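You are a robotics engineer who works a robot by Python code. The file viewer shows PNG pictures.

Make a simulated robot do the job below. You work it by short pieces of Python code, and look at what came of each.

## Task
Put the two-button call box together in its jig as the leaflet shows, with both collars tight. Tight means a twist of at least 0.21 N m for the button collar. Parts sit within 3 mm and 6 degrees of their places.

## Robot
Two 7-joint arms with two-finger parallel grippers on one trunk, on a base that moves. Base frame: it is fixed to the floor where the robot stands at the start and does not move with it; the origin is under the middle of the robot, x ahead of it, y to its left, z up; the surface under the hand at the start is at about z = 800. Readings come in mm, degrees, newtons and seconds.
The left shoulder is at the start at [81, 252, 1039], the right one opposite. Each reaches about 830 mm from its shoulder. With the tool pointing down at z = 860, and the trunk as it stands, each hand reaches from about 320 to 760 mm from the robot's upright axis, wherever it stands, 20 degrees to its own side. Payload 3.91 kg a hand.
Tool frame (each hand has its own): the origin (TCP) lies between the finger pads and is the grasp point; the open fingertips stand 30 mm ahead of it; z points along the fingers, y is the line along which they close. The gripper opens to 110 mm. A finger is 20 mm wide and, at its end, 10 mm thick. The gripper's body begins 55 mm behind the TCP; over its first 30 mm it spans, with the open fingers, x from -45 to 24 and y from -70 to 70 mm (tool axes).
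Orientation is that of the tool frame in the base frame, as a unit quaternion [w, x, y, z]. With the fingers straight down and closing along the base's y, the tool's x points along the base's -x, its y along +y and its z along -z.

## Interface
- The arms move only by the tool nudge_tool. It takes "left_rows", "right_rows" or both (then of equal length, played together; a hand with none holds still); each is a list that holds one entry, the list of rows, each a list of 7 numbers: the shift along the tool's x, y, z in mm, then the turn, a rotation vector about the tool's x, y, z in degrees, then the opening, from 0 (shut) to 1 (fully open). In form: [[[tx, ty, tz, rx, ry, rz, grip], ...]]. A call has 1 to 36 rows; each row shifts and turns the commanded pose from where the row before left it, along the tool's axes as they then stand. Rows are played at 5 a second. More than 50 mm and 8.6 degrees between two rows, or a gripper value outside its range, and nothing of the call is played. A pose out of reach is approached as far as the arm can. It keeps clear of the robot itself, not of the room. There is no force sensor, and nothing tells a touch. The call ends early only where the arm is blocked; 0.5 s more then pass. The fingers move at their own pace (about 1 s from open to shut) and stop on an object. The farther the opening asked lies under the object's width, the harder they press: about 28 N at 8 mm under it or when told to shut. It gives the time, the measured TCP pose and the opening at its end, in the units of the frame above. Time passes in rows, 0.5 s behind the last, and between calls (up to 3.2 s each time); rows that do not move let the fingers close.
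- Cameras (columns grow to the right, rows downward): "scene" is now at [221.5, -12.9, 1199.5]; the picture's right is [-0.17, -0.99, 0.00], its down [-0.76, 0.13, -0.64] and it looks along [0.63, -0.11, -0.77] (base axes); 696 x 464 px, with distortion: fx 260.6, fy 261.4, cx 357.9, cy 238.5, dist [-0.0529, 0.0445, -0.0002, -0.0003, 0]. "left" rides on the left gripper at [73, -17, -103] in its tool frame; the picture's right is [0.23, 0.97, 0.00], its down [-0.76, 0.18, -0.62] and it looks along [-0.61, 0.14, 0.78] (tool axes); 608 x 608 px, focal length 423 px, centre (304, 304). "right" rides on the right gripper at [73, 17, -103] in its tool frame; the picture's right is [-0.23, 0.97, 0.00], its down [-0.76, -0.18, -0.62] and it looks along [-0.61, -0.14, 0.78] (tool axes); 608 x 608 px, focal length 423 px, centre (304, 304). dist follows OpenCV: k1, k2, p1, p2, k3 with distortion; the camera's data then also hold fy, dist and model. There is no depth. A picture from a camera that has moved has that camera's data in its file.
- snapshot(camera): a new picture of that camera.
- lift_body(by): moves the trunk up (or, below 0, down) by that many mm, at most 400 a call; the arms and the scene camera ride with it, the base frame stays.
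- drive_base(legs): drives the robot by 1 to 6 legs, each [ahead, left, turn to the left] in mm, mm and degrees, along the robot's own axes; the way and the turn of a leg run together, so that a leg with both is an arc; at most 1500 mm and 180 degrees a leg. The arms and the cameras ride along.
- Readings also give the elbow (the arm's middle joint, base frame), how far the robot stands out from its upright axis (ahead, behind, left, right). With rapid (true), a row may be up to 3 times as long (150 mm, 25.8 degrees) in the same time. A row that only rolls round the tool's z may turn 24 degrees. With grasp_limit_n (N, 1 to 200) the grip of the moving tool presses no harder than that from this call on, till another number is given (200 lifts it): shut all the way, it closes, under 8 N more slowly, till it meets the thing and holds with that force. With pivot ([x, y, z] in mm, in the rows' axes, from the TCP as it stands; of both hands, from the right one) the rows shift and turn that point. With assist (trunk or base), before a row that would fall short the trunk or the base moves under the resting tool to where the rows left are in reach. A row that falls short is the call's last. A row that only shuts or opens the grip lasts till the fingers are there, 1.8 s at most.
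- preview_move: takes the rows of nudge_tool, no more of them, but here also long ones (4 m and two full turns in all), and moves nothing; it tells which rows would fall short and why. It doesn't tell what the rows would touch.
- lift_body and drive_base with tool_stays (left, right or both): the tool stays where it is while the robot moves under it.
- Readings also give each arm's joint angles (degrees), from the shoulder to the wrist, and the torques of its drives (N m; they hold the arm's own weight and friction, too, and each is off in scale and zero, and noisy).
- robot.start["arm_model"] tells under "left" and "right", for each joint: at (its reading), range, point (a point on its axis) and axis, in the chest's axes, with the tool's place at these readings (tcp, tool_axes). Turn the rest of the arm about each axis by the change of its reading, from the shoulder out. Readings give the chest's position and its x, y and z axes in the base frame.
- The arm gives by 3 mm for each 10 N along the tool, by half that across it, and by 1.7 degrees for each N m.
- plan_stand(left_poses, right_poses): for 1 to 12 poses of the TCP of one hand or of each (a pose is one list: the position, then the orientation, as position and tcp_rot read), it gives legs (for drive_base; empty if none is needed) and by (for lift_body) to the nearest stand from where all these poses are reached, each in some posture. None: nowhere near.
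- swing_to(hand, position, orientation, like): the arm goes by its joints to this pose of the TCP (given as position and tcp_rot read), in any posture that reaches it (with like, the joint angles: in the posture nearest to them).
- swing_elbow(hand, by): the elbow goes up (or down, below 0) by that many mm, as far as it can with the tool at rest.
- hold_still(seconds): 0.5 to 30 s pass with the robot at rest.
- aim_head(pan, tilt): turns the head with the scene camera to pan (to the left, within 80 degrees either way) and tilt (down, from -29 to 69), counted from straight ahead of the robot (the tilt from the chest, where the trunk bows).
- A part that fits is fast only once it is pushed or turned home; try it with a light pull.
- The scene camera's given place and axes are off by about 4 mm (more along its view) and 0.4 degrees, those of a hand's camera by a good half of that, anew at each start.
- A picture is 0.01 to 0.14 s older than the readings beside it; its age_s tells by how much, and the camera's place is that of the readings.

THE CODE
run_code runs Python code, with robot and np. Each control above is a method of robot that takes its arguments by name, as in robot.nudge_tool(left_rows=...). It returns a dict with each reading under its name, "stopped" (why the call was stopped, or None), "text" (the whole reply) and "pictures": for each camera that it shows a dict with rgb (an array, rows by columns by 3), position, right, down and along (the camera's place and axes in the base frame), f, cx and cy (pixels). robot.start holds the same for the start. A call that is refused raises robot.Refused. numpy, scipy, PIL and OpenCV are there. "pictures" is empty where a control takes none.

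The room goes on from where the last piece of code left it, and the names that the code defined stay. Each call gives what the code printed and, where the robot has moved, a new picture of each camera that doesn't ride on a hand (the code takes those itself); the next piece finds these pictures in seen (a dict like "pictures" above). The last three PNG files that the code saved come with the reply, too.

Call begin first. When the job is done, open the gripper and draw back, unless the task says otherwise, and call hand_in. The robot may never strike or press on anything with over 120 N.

Request:
begin()

```text
The code runs in /workdir/runs/start0.
time_s: 0.0
left_position: [431.7, -26.2, 1136.1]
left_tcp_rot: [-0.001, 0.0, 1.0, 0.0]
left_opening: 109.9
left_joint angles: [147.7, 3.4, -68.6, 79.2, -68.4, 115.2, -94.7]
left_joint torques: [13.72, 4.18, 9.66, -5.0, -0.05, 0.0, 0.16]
left_elbow: [382.7, 243.8, 1183.6]
right_position: [323.2, -420.0, 1152.9]
right_tcp_rot: [0.001, -0.001, 1.0, 0.001]
right_opening: 110.3
right_joint angles: [47.7, 120.2, 21.1, 108.4, 132.1, -110.3, 28.2]
right_joint torques: [4.9, 11.26, 5.87, -3.68, -0.04, 0.0, 0.03]
right_elbow: [67.2, -534.9, 1217.5]
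trunk travel left (down, up): [-300.0, 214.0]
robot x, y, heading: [-2.3, -2.8, 0.1]
stands out: [482.0, 316.0, 319.0, 613.0]
chest position: [64.8, -0.8, 1050.6]
chest axes: [[0.8328, 0.0, -0.5536], [0.0, 1.0, 0.0], [0.5536, 0.0, 0.8328]]
head pan, tilt: [-9.6, 50.4]
at 0 s; pictures: scene
```

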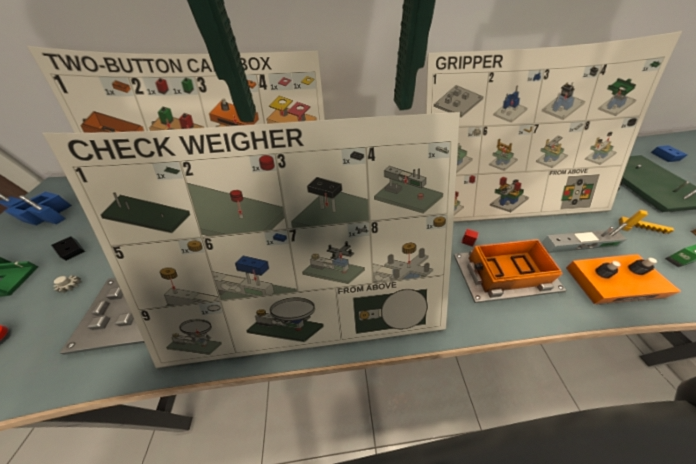

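```python
import numpy as np, cv2
from PIL import Image
print(robot.start.keys())
for k,v in robot.start.items():
    if k not in('pictures','text'): print(k, v)
for c in ['scene','left','right']:
    r=robot.snapshot(camera=c)
    p=r['pictures'][c]
    print({k:v for k,v in p.items() if k!='rgb'})
    im=Image.fromarray(p['rgb'])
    if c=='scene': im=im.resize((im.width*2,im.height*2),Image.LANCZOS)
    im.save(f'{c}.png')
```

```text
dict_keys(['stopped', 'text', 'time_s', 'left_position', 'left_tcp_rot', 'left_opening', 'left_joint angles', 'left_joint torques', 'left_elbow', 'right_position', 'right_tcp_rot', 'right_opening', 'right_joint angles', 'right_joint torques', 'right_elbow', 'trunk travel left (down, up)', 'robot x, y, heading', 'stands out', 'chest position', 'chest axes', 'head pan, tilt', 'pictures', 'arm_model'])
stopped None
time_s 0.0
left_position [431.7, -26.2, 1136.1]
left_tcp_rot [-0.001, 0.0, 1.0, 0.0]
left_opening 109.9
left_joint angles [147.7, 3.4, -68.6, 79.2, -68.4, 115.2, -94.7]
left_joint torques [13.72, 4.18, 9.66, -5.0, -0.05, 0.0, 0.16]
left_elbow [382.7, 243.8, 1183.6]
right_position [323.2, -420.0, 1152.9]
right_tcp_rot [0.001, -0.001, 1.0, 0.001]
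right_opening 110.3
right_joint angles [47.7, 120.2, 21.1, 108.4, 132.1, -110.3, 28.2]
right_joint torques [4.9, 11.26, 5.87, -3.68, -0.04, 0.0, 0.03]
right_elbow [67.2, -534.9, 1217.5]
trunk travel left (down, up) [-300.0, 214.0]
robot x, y, heading [-2.3, -2.8, 0.1]
stands out [482.0, 316.0, 319.0, 613.0]
chest position [64.8, -0.8, 1050.6]
chest axes [[0.8328, 0.0, -0.5536], [0.0, 1.0, 0.0], [0.5536, 0.0, 0.8328]]
head pan, tilt [-9.6, 50.4]
arm_model {'left': {'at': [147.65, 3.38, -68.62, 79.21, -68.41, 115.16, -94.68], 'range': [[-66.0, 170.0], [-23.0, 147.0], [-147.0, 147.0], [2.0, 144.0], [-164.0, 164.0], [-115.0, 115.0], [-172.0, 172.0]], 'point': [[20.0, 182.0, 0.0], [20.0, 252.0, 0.0], [73.3, 257.9, 84.2], [189.4, 243.7, 287.9], [189.6, 162.0, 350.2], [153.3, -26.4, 432.8], [183.8, -26.4, 387.0]], 'axis': [[0.0, -1.0, 0.0], [-0.8448, 0.0, 0.5351], [-0.5341, -0.059, -0.8433], [0.7982, -0.364, -0.4801], [0.1738, 0.9021, -0.395], [0.83, 0.0817, 0.5517], [-0.5536, 0.0, 0.8328]], 'slides': [False, False, False, False, False, False, False], 'tcp': [258.5, -26.4, 274.5], 'tool_axes': [[-0.8328, -0.0001, -0.5536], [-0.0001, 1.0, -0.0001], [0.5536, 0.0, -0.8328]]}, 'right': {'at': [47.72, 120.22, 21.06, 108.4, 132.15, -110.29, 28.19], 'range': [[-66.0, 170.0], [-23.0, 147.0], [-147.0, 147.0], [2.0, 144.0], [-164.0, 164.0], [-115.0, 115.0], [-172.0, 172.0]], 'point': [[20.0, -182.0, 0.0], [20.0, -252.0, 0.0], [-17.2, -338.3, 33.8], [-92.0, -534.1, 139.7], [-50.1, -513.3, 231.2], [53.3, -420.5, 387.1], [83.8, -420.6, 341.4]], 'axis': [[0.0, -1.0, 0.0], [-0.6727, 0.0, -0.7399], [-0.3724, -0.8641, 0.3386], [-0.8384, 0.4697, 0.2766], [0.4953, 0.4444, 0.7465], [0.3938, -0.8808, 0.2631], [0.5546, -0.0006, -0.8321]], 'slides': [False, False, False, False, False, False, False],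 'tcp': [158.7, -420.6, 229.0], 'tool_axes': [[-0.8321, -0.0013, -0.5546], [-0.0008, 1.0, -0.0013], [0.5546, -0.0006, -0.8321]]}}
{'position': array([ 221.5,  -12.9, 1199.5]), 'right': array([-0.1668, -0.986 ,  0.    ]), 'down': array([-0.7597,  0.1285, -0.6374]), 'along': array([ 0.6285, -0.1063, -0.7705]), 'f': 260.6, 'cx': 357.9, 'cy': 238.5, 'fy': 261.4, 'dist': array([-0.0529,  0.0445, -0.0002, -0.0003,  0.    ]), 'model': 'radial', 'age_s': 0.043}
{'position': array([ 357.3,  -45.2, 1238. ]), 'right': array([-0.2268,  0.9739, -0.0013]), 'down': array([0.7607, 0.178 , 0.6242]), 'along': array([ 0.6082,  0.1405, -0.7813]), 'f': 423.4, 'cx': 304.0, 'cy': 304.0, 'age_s': 0.048}
{'position': array([ 248.6, -404. , 1256.1]), 'right': array([ 0.2266,  0.9739, -0.0013]), 'down': array([ 0.7611, -0.1763,  0.6242]), 'along': array([ 0.6078, -0.1424, -0.7812]), 'f': 423.4, 'cx': 304.0, 'cy': 304.0, 'age_s': 0.047}
at 0 s; pictures: scene.png, left.png, right.png
```

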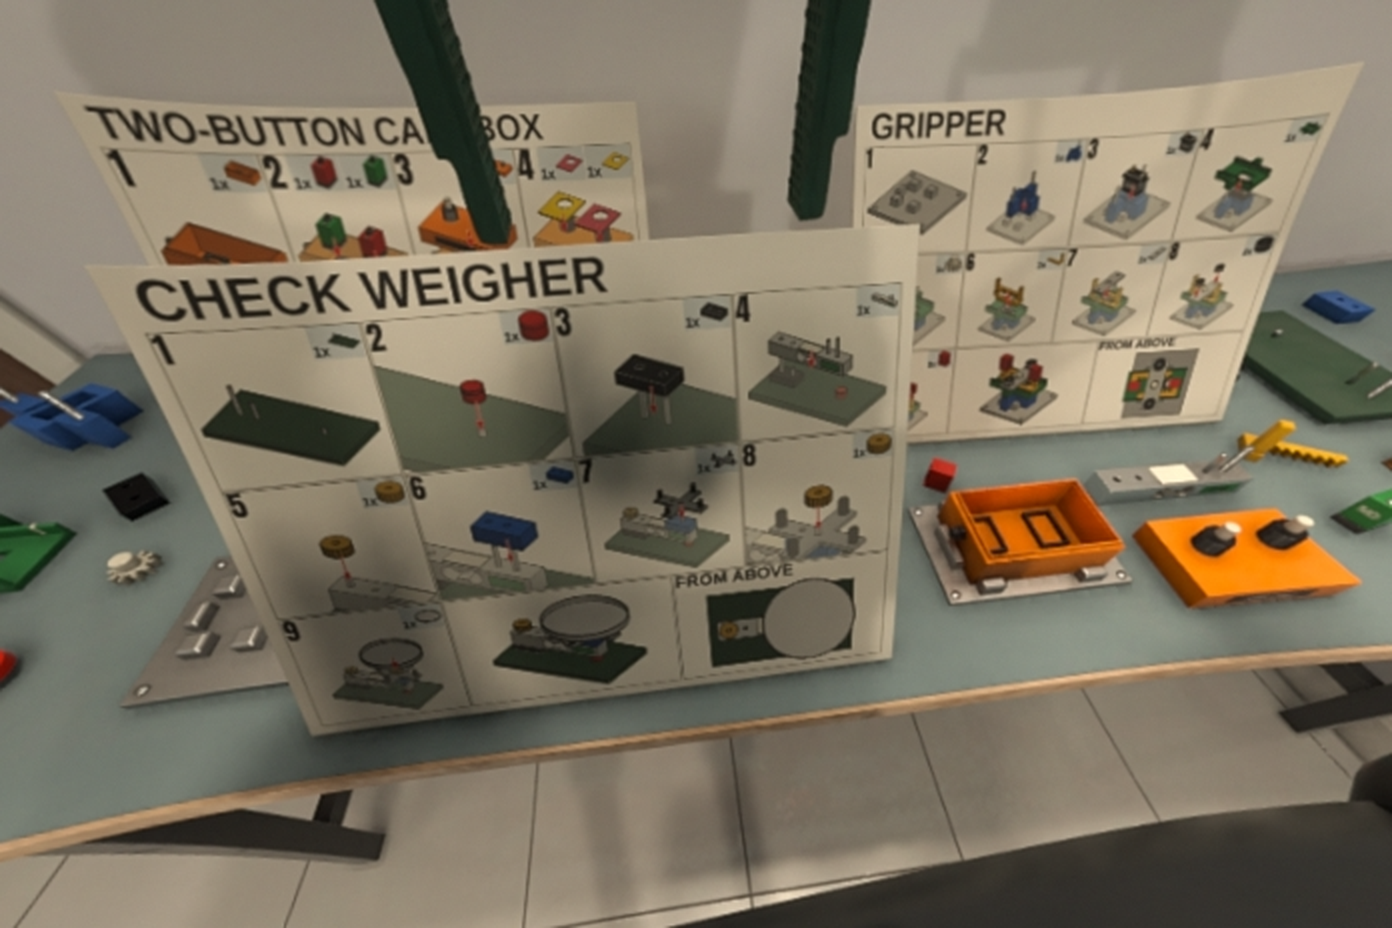

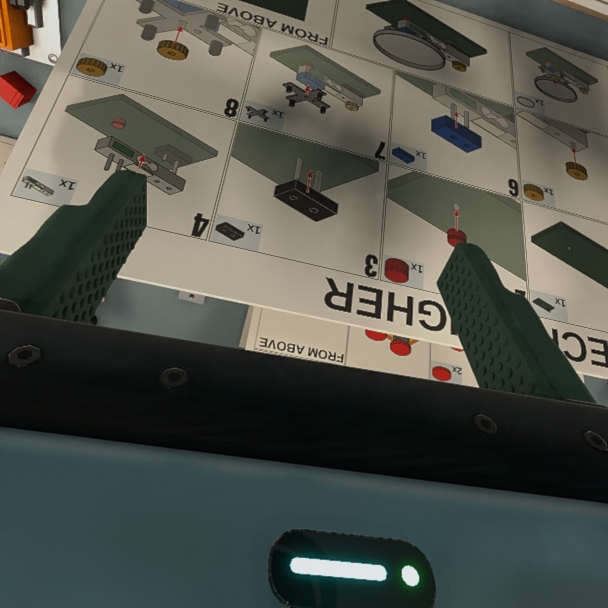

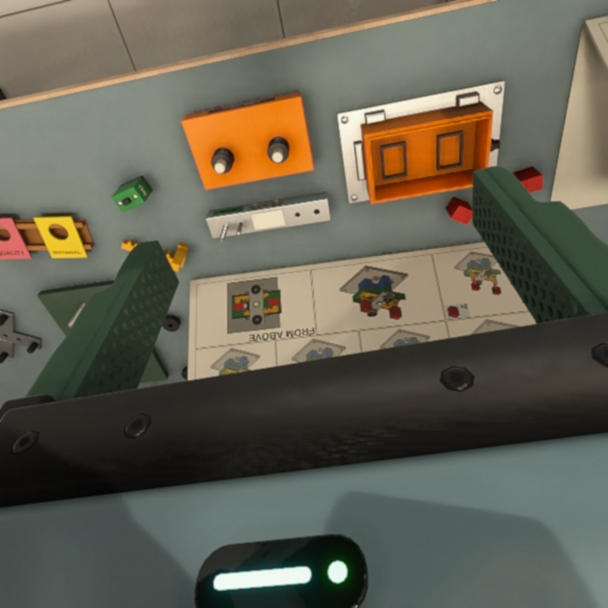

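```python
def save(p,name,scale=1,rot=False,crop=None):
    im=Image.fromarray(p['rgb'])
    if crop: im=im.crop(crop)
    if scale!=1: im=im.resize((int(im.width*scale),int(im.height*scale)),Image.LANCZOS)
    if rot: im=im.rotate(180)
    im.save(name)
def snap(c):
    return robot.snapshot(camera=c)['pictures'][c]
P={}
for i,(pan,tilt) in enumerate([(-50,45),(45,45),(0,25)]):
    r=robot.aim_head(pan=pan,tilt=tilt)
    P[i]=snap('scene'); save(P[i],f's{i}.png',2)
print(r['text'])
```

```text
time_s: 6.4
left_position: [431.7, -26.2, 1136.1]
left_tcp_rot: [-0.001, 0.0, 1.0, 0.0]
left_opening: 109.9
left_joint angles: [147.7, 3.4, -68.6, 79.2, -68.4, 115.2, -94.7]
left_joint torques: [13.73, 4.35, 9.62, -5.13, -0.06, -0.03, 0.13]
left_elbow: [382.7, 243.8, 1183.6]
right_position: [323.2, -420.0, 1152.9]
right_tcp_rot: [0.001, -0.001, 1.0, 0.001]
right_opening: 110.3
right_joint angles: [47.7, 120.2, 21.1, 108.4, 132.1, -110.3, 28.2]
right_joint torques: [5.26, 11.31, 5.87, -3.59, -0.09, 0.02, 0.06]
right_elbow: [67.2, -534.9, 1217.5]
trunk travel left (down, up): [-300.0, 214.0]
robot x, y, heading: [-2.3, -2.8, 0.1]
stands out: [482.0, 316.0, 319.0, 613.0]
chest position: [64.8, -0.8, 1050.6]
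chest axes: [[0.8328, 0.0, -0.5536], [0.0, 1.0, 0.0], [0.5536, 0.0, 0.8328]]
head pan, tilt: [0.0, 25.1]
at 6 s; pictures: scene, s0.png, s1.png, s2.png
```

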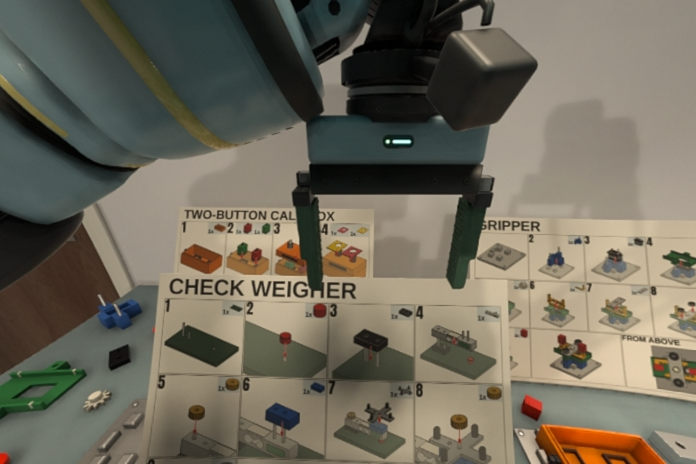

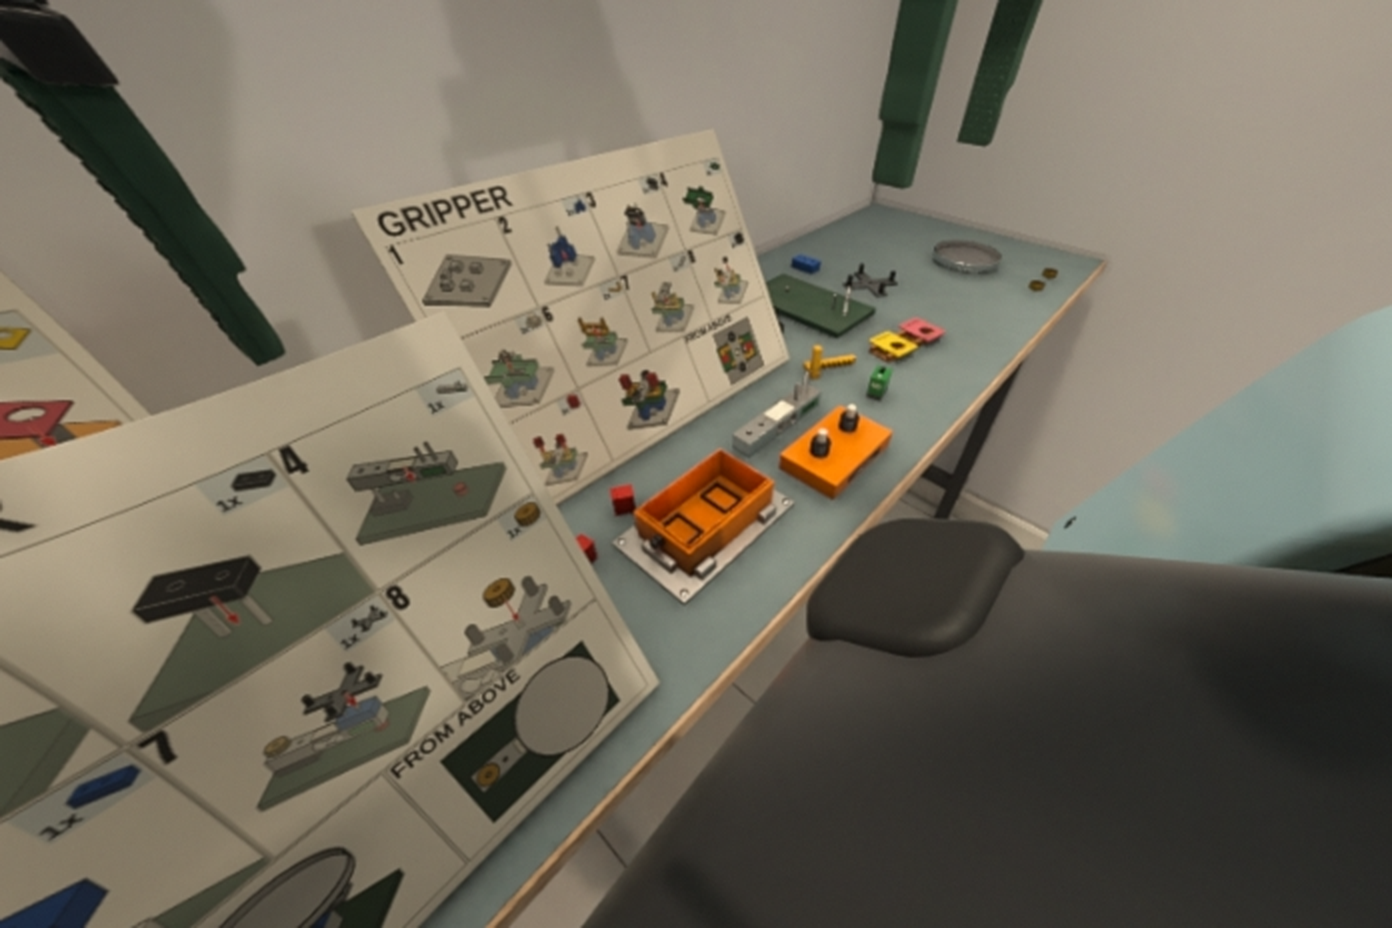

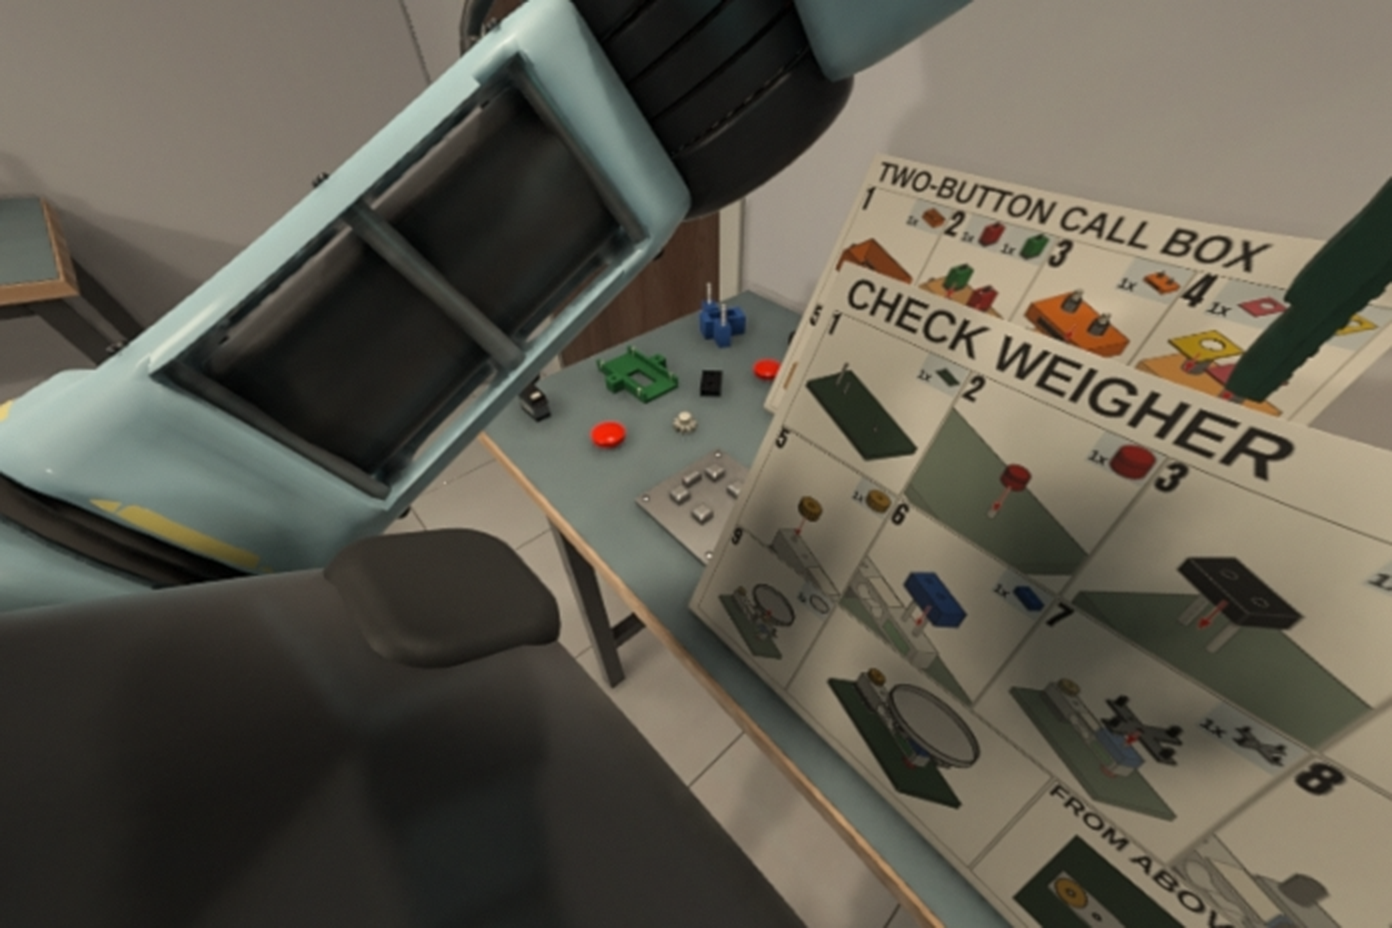

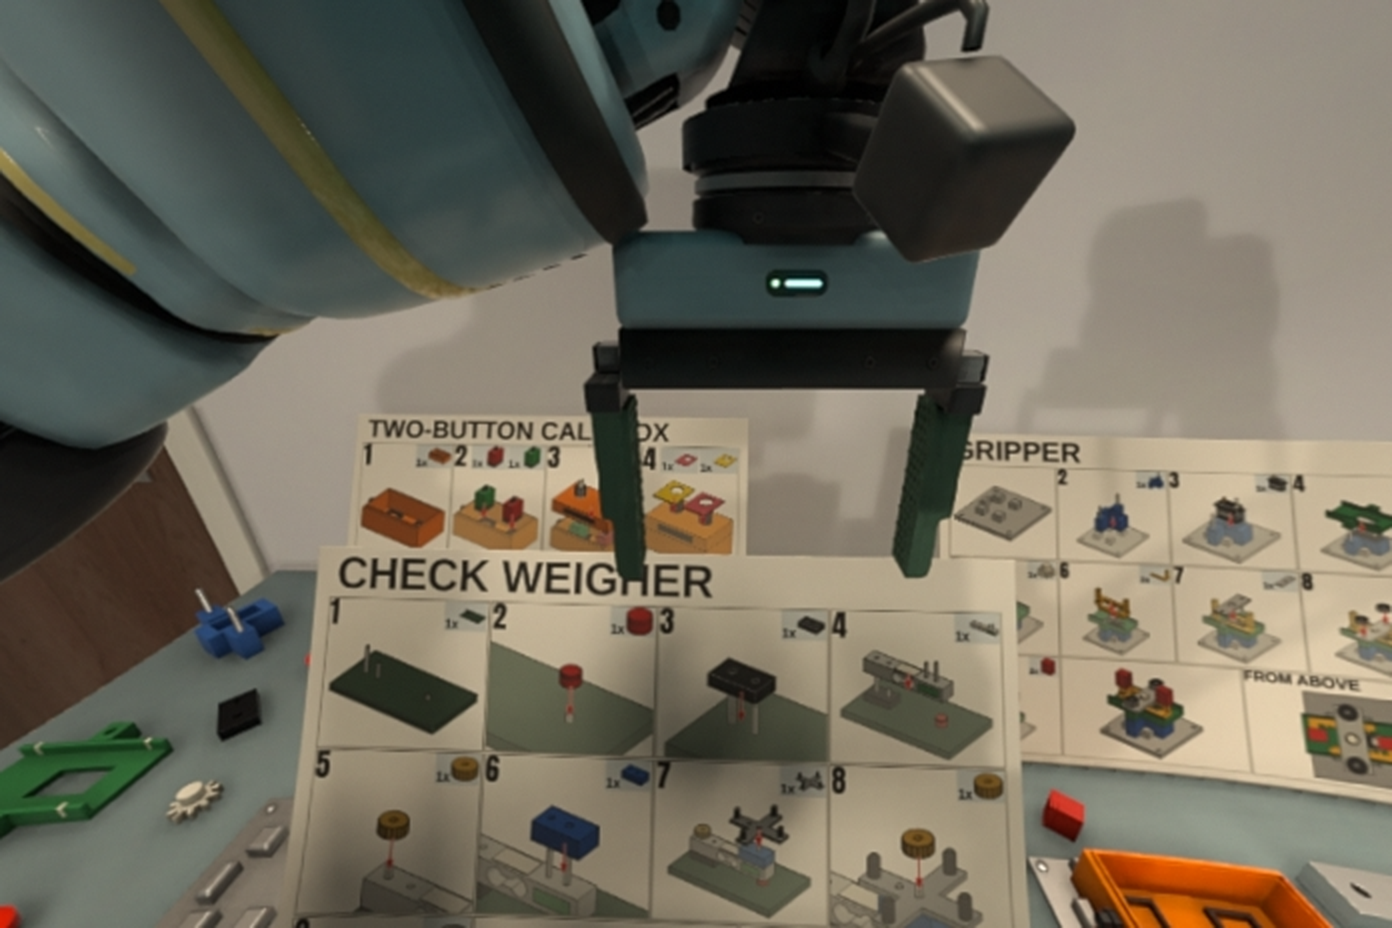

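```python
from scipy.spatial.transform import Rotation as R
def ray(p,u,v):
    if 'dist' in p and p.get('dist') is not None:
        K=np.array([[p['f'],0,p['cx']],[0,p['fy'],p['cy']],[0,0,1]])
        x,y=cv2.undistortPointsIter(np.array([[[u,v]]],float),K,np.array(p['dist']),None,None,(3,100,1e-9))[0,0]
    else:
        x=(u-p['cx'])/p['f']; y=(v-p['cy'])/p['f']
    d=np.array(p['along'])+x*np.array(p['right'])+y*np.array(p['down'])
    return np.array(p['position'],float), d/np.linalg.norm(d)
def onz(p,u,v,z):
    o,d=ray(p,u,v); return o+d*(z-o[2])/d[2]
def proj(p,X):
    X=np.atleast_2d(np.array(X,float))-np.array(p['position'])
    x=X@np.array(p['right']);y=X@np.array(p['down']);z=X@np.array(p['along'])
    x=x/z;y=y/z
    if 'dist' in p and p.get('dist') is not None:
        k1,k2,p1,p2,k3=p['dist'];r2=x*x+y*y;s=1+k1*r2+k2*r2**2+k3*r2**3
        x,y=x*s+2*p1*x*y+p2*(r2+2*x*x), y*s+p1*(r2+2*y*y)+2*p2*x*y
        return np.c_[p['cx']+p['f']*x,p['cy']+p['fy']*y]
    return np.c_[p['cx']+p['f']*x,p['cy']+p['f']*y]
def tri(obs):
    A=np.zeros((3,3));b=np.zeros(3)
    for p,u,v in obs:
        o,d=ray(p,u,v);M=np.eye(3)-np.outer(d,d);A+=M;b+=M@o
    X=np.linalg.solve(A,b)
    return X,[float(np.linalg.norm(proj(p,X)[0]-[u,v])) for p,u,v in obs]
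np.set_printoptions(precision=1,suppress=True)
S0=robot.start['pictures']['scene']
for n,(u,v) in dict(cw_bl=(313,735),cw_br=(891,658),gr_br=(1222,420),edge1=(0,845),edge2=(700,728),edge3=(1380,648),jig1=(950,604),jig2=(1132,582),jig3=(912,508)).items():
    print(n,onz(S0,u/2,v/2,800))
print(tri([(S0,88/2,266/2),(P[2],320/2,547/2),(P[1],838/2,262/2)]))
print(tri([(S0,918/2,226/2),(P[2],1014/2,560/2),(P[0],447/2,311/2)]))
print(tri([(S0,57/2,93/2),(P[2],360/2,415/2),(P[1],878/2,155/2)]))
print(onz(P[1],766/2,408/2,800))
for u,v in [(88,266),(918,226),(57,93),(635,102)]:
    print(ray(S0,u/2,v/2)[1]*100)
L0=snap('left'); R0=snap('right')
print(tri([(S0,918/2,226/2),(L0,0,254)]))
```

```text
cw_bl [360.6 254.6 800. ]
cw_br [ 344.5 -172.3  800. ]
gr_br [ 534.3 -633.4  800. ]
edge1 [337.5 402.  800. ]
edge2 [319.6 -18.  800. ]
edge3 [ 295.8 -540.4  800. ]
jig1 [ 379.2 -238.2  800. ]
jig2 [ 371.4 -403.4  800. ]
jig3 [ 478.4 -246.3  800. ]
(array([ 510.7,  246.7, 1063.6]), [2.263416285385667, 0.853643991178191, 0.879939924218925])
(array([ 488.8, -173.2, 1068. ]), [0.7376782803929222, 0.40852796323340845, 0.6376373918106433])
(array([ 742.6,  364.5, 1071.7]), [1.1660817777560402, 0.25382550830492534, 0.8002310648850391])
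[625.7 389.5 800. ]
[ 70.6  62.9 -32.6]
[ 79.1 -47.2 -39. ]
[ 79.5  57.5 -19.4]
[ 96.9  -3.6 -24.6]
(array([ 495.5, -169.9, 1063.7]), [5.631884291409487, 15.242072328265893])
at 6 s; pictures: none, as the robot has not moved
```

```python
ST={'r':r}
def q2R(q): return R.from_quat([q[1],q[2],q[3],q[0]])
def R2q(Rm):
    q=Rm.as_quat(); return [float(q[3]),float(q[0]),float(q[1]),float(q[2])]
GR={'left':1.0,'right':1.0}
def pose(h):
    r=ST['r']; return np.array(r[h+'_position'],float), q2R(r[h+'_tcp_rot'])
RD=q2R([0,0,1,0])
def down(yaw=0,pitch=0,roll=0):
    # yaw about base z; pitch>0 tilts fingers toward (yawed) +x; roll>0 tilts the fingers toward +y
    return R.from_euler('z',yaw,degrees=True)*R.from_euler('y',-pitch,degrees=True)*R.from_euler('x',roll,degrees=True)*RD
def mkrows(p0,R0,p1,R1,g,step=30,astep=7,n=None):
    p1=np.array(p1,float)
    rv=(R0.inv()*R1).as_rotvec()
    if n is None: n=max(1,int(np.ceil(np.linalg.norm(p1-p0)/step)),int(np.ceil(np.degrees(np.linalg.norm(rv))/astep)))
    rows=[];Rc=R0
    for i in range(n):
        d=Rc.inv().apply((p1-p0)/n)
        rows.append([*map(float,d),*map(float,np.degrees(rv/n)),float(g)])
        Rc=Rc*R.from_rotvec(rv/n)
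    return rows
def brief(h=None):
    r=ST['r']
    for hh in ([h] if h else ['left','right']):
        p,Rm=pose(hh)
        e=(Rm*RD.inv()).as_euler('ZYX',degrees=True)
        print(f"t={r['time_s']} {hh} p={p} ypr={np.array([e[0],-e[1],e[2]])} open={r[hh+'_opening']} q={r[hh+'_joint angles']} tau={r[hh+'_joint torques']} elbow={r[hh+'_elbow']} stopped={r['stopped']}")
def nud(h,rows,**kw):
    r=robot.nudge_tool(**{h+'_rows':[rows]},**kw); ST['r']=r; GR[h]=rows[-1][6]
    if r['stopped']: print('STOPPED',r['stopped'])
    return r
def path_rows(h,wps,g=None,step=30,astep=7):
    p0,R0=pose(h); g=GR[h] if g is None else g; rows=[]
    for w in wps:
        p1,R1=np.array(w[0],float),(w[1] if len(w)>1 and w[1] is not None else R0)
        rows+=mkrows(p0,R0,p1,R1,g,step,astep); p0,R0=p1,R1
    return rows
def go(h,p,Rm=None,g=None,step=30,astep=7,quiet=False,**kw):
    rows=path_rows(h,[(p,Rm)],g,step,astep)
    for i in range(0,len(rows),36):
        r=nud(h,rows[i:i+36],**kw)
        if r['stopped']: break
    if not quiet: brief(h)
    return r
def prev(h,wps):
    rows=path_rows(h,wps,step=48,astep=8.4)
    r=robot.preview_move(**{h+'_rows':[rows]})
    print(r['text']); return r
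prev('left',[([480,100,1180],down(0,15)),([560,130,1190],down(0,25))])
```

```text
every row is in reach
at 6 s; pictures: scene
```

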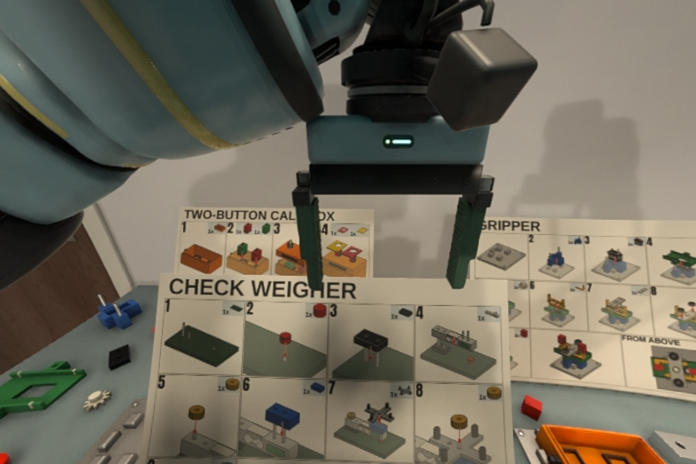

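```python
go('left',[480,100,1180],down(0,15))
go('left',[570,130,1180],down(0,25))
L1=snap('left'); save(L1,'l.png',2,rot=True); print(L1['position'])
```

```text
t=7.9 left p=[ 477.6  101.2 1179.7] ypr=[-0.1 15.1 -0.3] open=109.9 q=[155.4, 23.5, -74.3, 89.1, -73.7, 111.7, -109.1] tau=[12.75, 1.42, 8.84, -6.64, -0.44, -0.01, 0.14] elbow=[345.4, 359.0, 1215.6] stopped=None
t=9.1 left p=[ 572.   128.  1176.8] ypr=[ 0.2 24.8  0.2] open=109.9 q=[152.8, 23.7, -77.6, 79.5, -88.8, 104.9, -123.4] tau=[14.75, 1.79, 9.37, -4.94, -0.63, -0.34, 0.22] elbow=[355.1, 359.4, 1199.4] stopped=None
[ 461.5  110.1 1239.1]
at 9 s; pictures: scene, l.png
```

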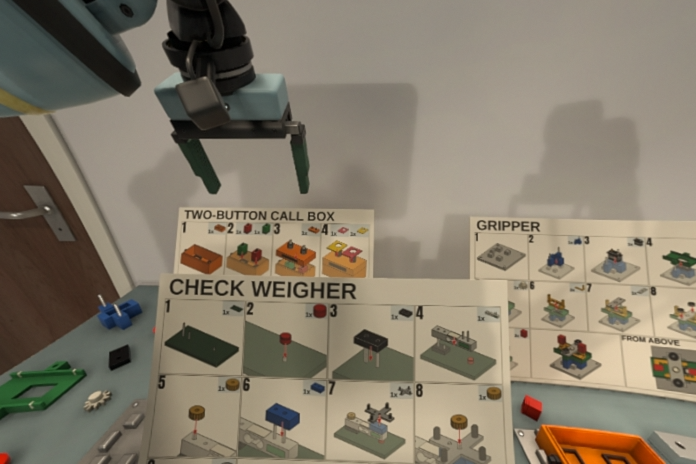

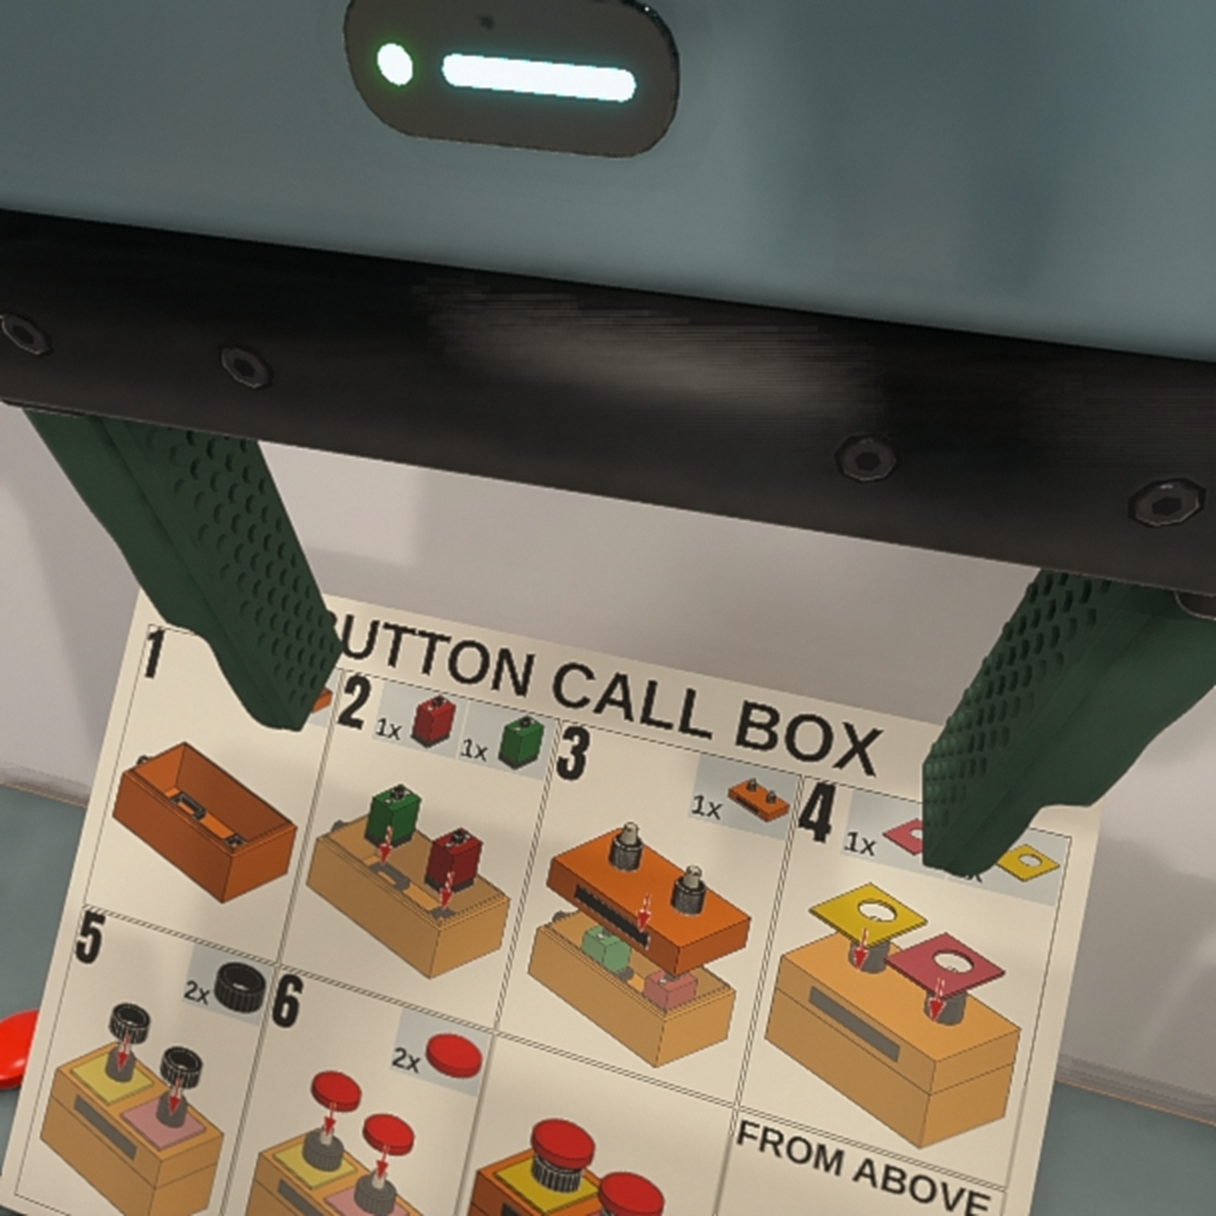

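```python
save(L1,'l0.png',4,rot=True,crop=(50,0,580,290))
go('left',[580,110,1140],down(0,10))
L2=snap('left'); save(L2,'l.png',2.5,rot=True,crop=(0,0,608,400)); print(L2['position'])
```

```text
t=10.1 left p=[ 580.7  111.3 1141.3] ypr=[ 0.1 10.1  0.2] open=109.9 q=[149.0, 16.9, -78.4, 67.0, -82.3, 110.5, -127.1] tau=[15.54, 1.56, 9.05, -4.5, -0.14, 0.01, 0.09] elbow=[373.4, 320.9, 1184.5] stopped=None
[ 489.    92.5 1229.1]
at 10 s; pictures: scene, l.png
```

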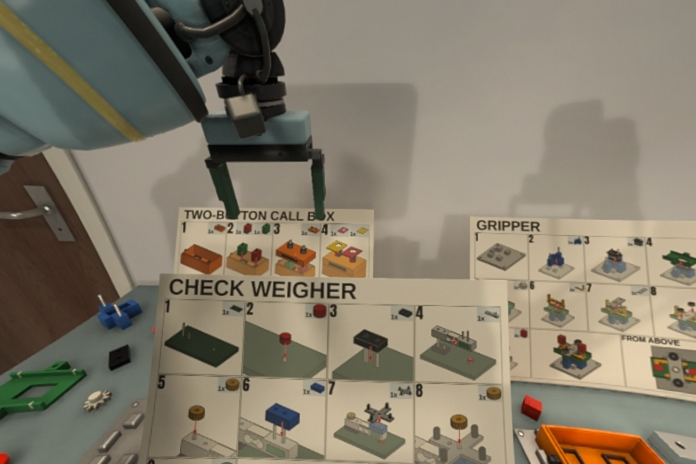

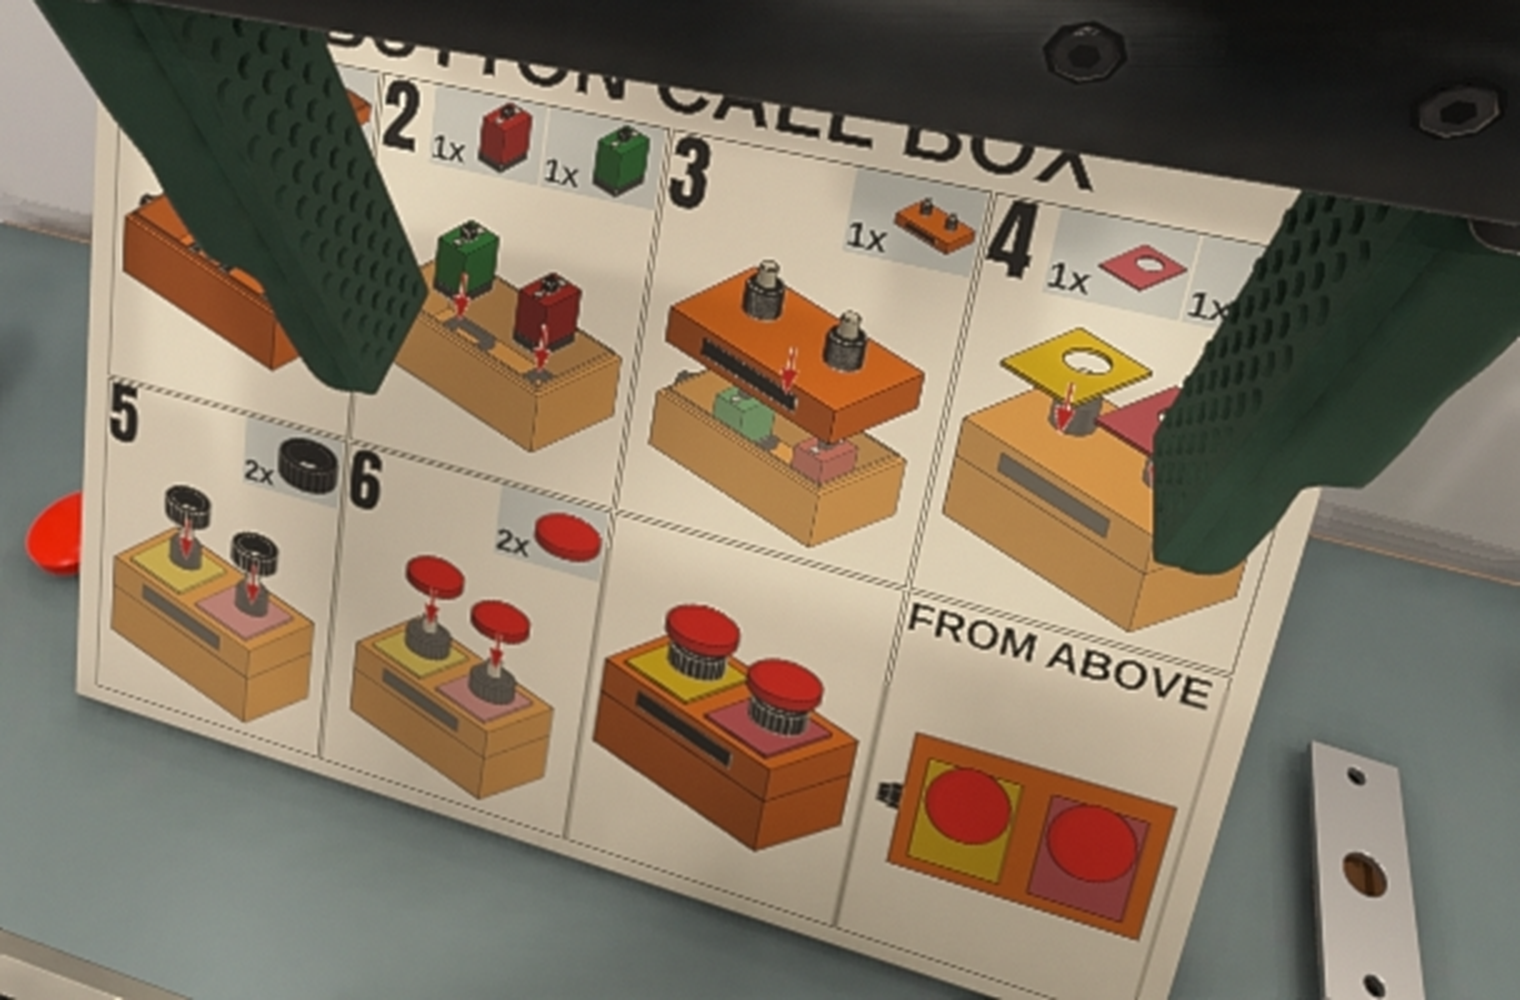

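```python
go('left',[640,170,1135],down(0,25))
L3=snap('left'); save(L3,'l.png',2.5,rot=True,crop=(0,0,608,400)); print(L3['position'])
go('left',[640,60,1135],down(0,25))
L4=snap('left'); save(L4,'l2.png',2.5,rot=True,crop=(0,0,608,400)); print(L4['position'])
```

```text
t=11.1 left p=[ 641.4  170.3 1135.8] ypr=[-0.2 25.1  0.3] open=109.9 q=[147.3, 25.1, -80.2, 71.3, -94.4, 98.3, -134.3] tau=[15.9, 0.67, 9.79, -4.17, -0.55, -0.33, 0.17] elbow=[368.6, 366.9, 1168.5] stopped=None
[ 529.5  151.7 1197.3]
t=12.3 left p=[ 638.6   57.8 1136.6] ypr=[ 0.2 25.2 -0.3] open=109.9 q=[148.1, 9.6, -80.4, 61.5, -95.0, 97.8, -128.3] tau=[16.17, 3.15, 9.25, -3.8, -0.48, -0.36, 0.18] elbow=[381.4, 278.7, 1183.0] stopped=None
[ 528.2   40.5 1198.5]
at 12 s; pictures: scene, l.png, l2.png
```

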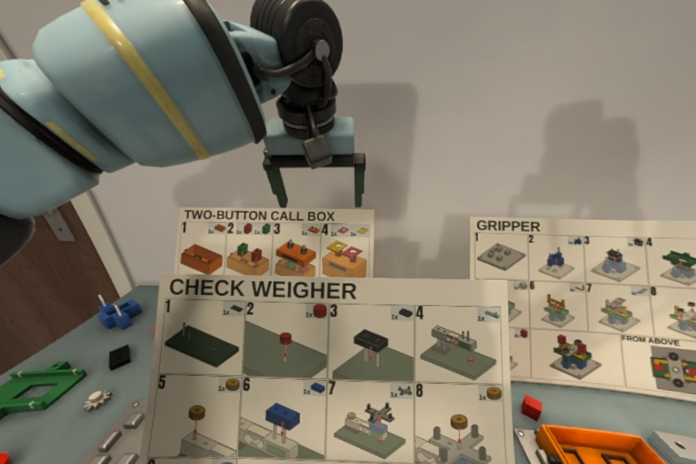

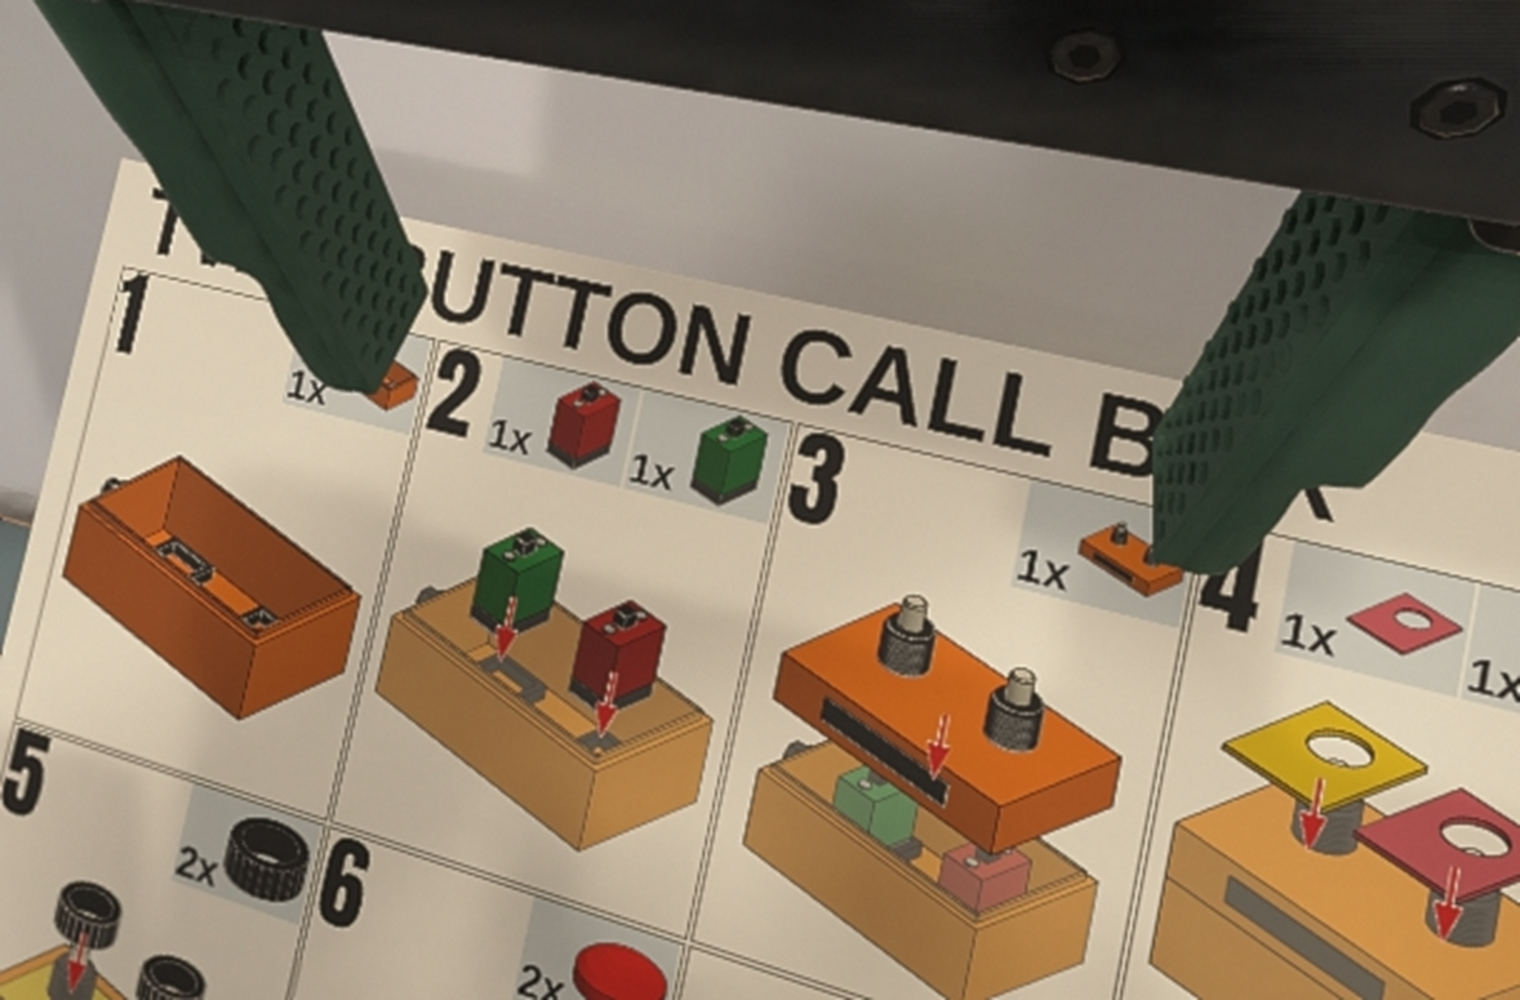

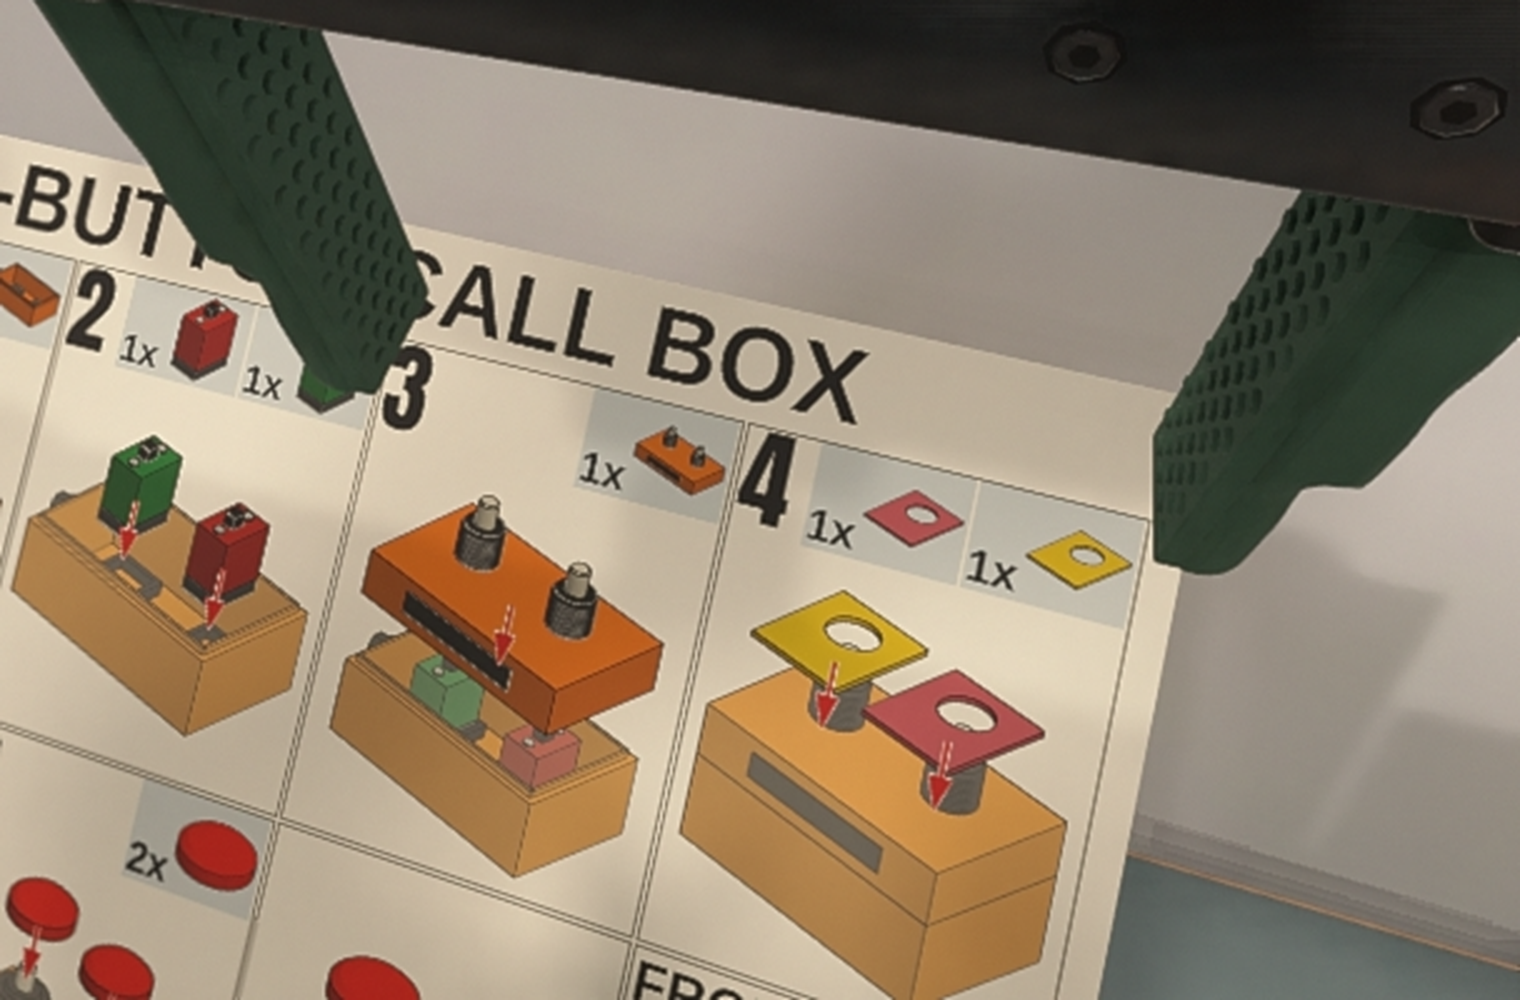

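```python
go('left',[620,20,1150],down(0,-12))
L5=snap('left'); save(L5,'l.png',2.5,rot=True,crop=(0,0,608,400)); print(L5['position'])
go('left',[620,260,1150],down(0,-12))
L6=snap('left'); save(L6,'l2.png',2.5,rot=True,crop=(0,0,608,400)); print(L6['position'])
go('left',[540,450,1150],down(0,-5))
L7=snap('left'); save(L7,'l3.png',2.5,rot=True,crop=(0,0,608,400)); print(L7['position'])
```

```text
t=13.6 left p=[ 629.1   37.9 1143.3] ypr=[-0.2  5.7 -0.3] open=109.9 q=[150.7, -9.8, -80.0, 20.3, -87.7, 111.7, -147.8] tau=[16.98, 5.32, 3.11, -2.23, -0.26, -0.17, 0.22] elbow=[365.9, 164.9, 1190.8] stopped=None
[ 543.8   20.9 1237.7]
t=15.7 left p=[ 619.8  204.5 1147.6] ypr=[-0.1 -7.6 -0.1] open=109.9 q=[160.1, 1.4, -146.7, 21.8, -26.7, 115.3, -168.6] tau=[16.43, 1.45, 1.88, -9.93, -0.15, 0.21, 0.1] elbow=[362.5, 244.9, 1218.2] stopped=None
[ 560.8  186.9 1259.7]
t=18.0 left p=[ 543.5  442.9 1148.4] ypr=[ 0.1 -4.8  0.1] open=109.9 q=[168.9, 42.5, -119.6, 55.0, -64.6, 115.7, -171.1] tau=[13.13, -7.05, 7.59, -5.64, -0.09, 0.11, 0.23] elbow=[274.4, 457.2, 1217.7] stopped=None
[ 479.2  425.1 1256. ]
at 18 s; pictures: scene, l.png, l2.png, l3.png
```

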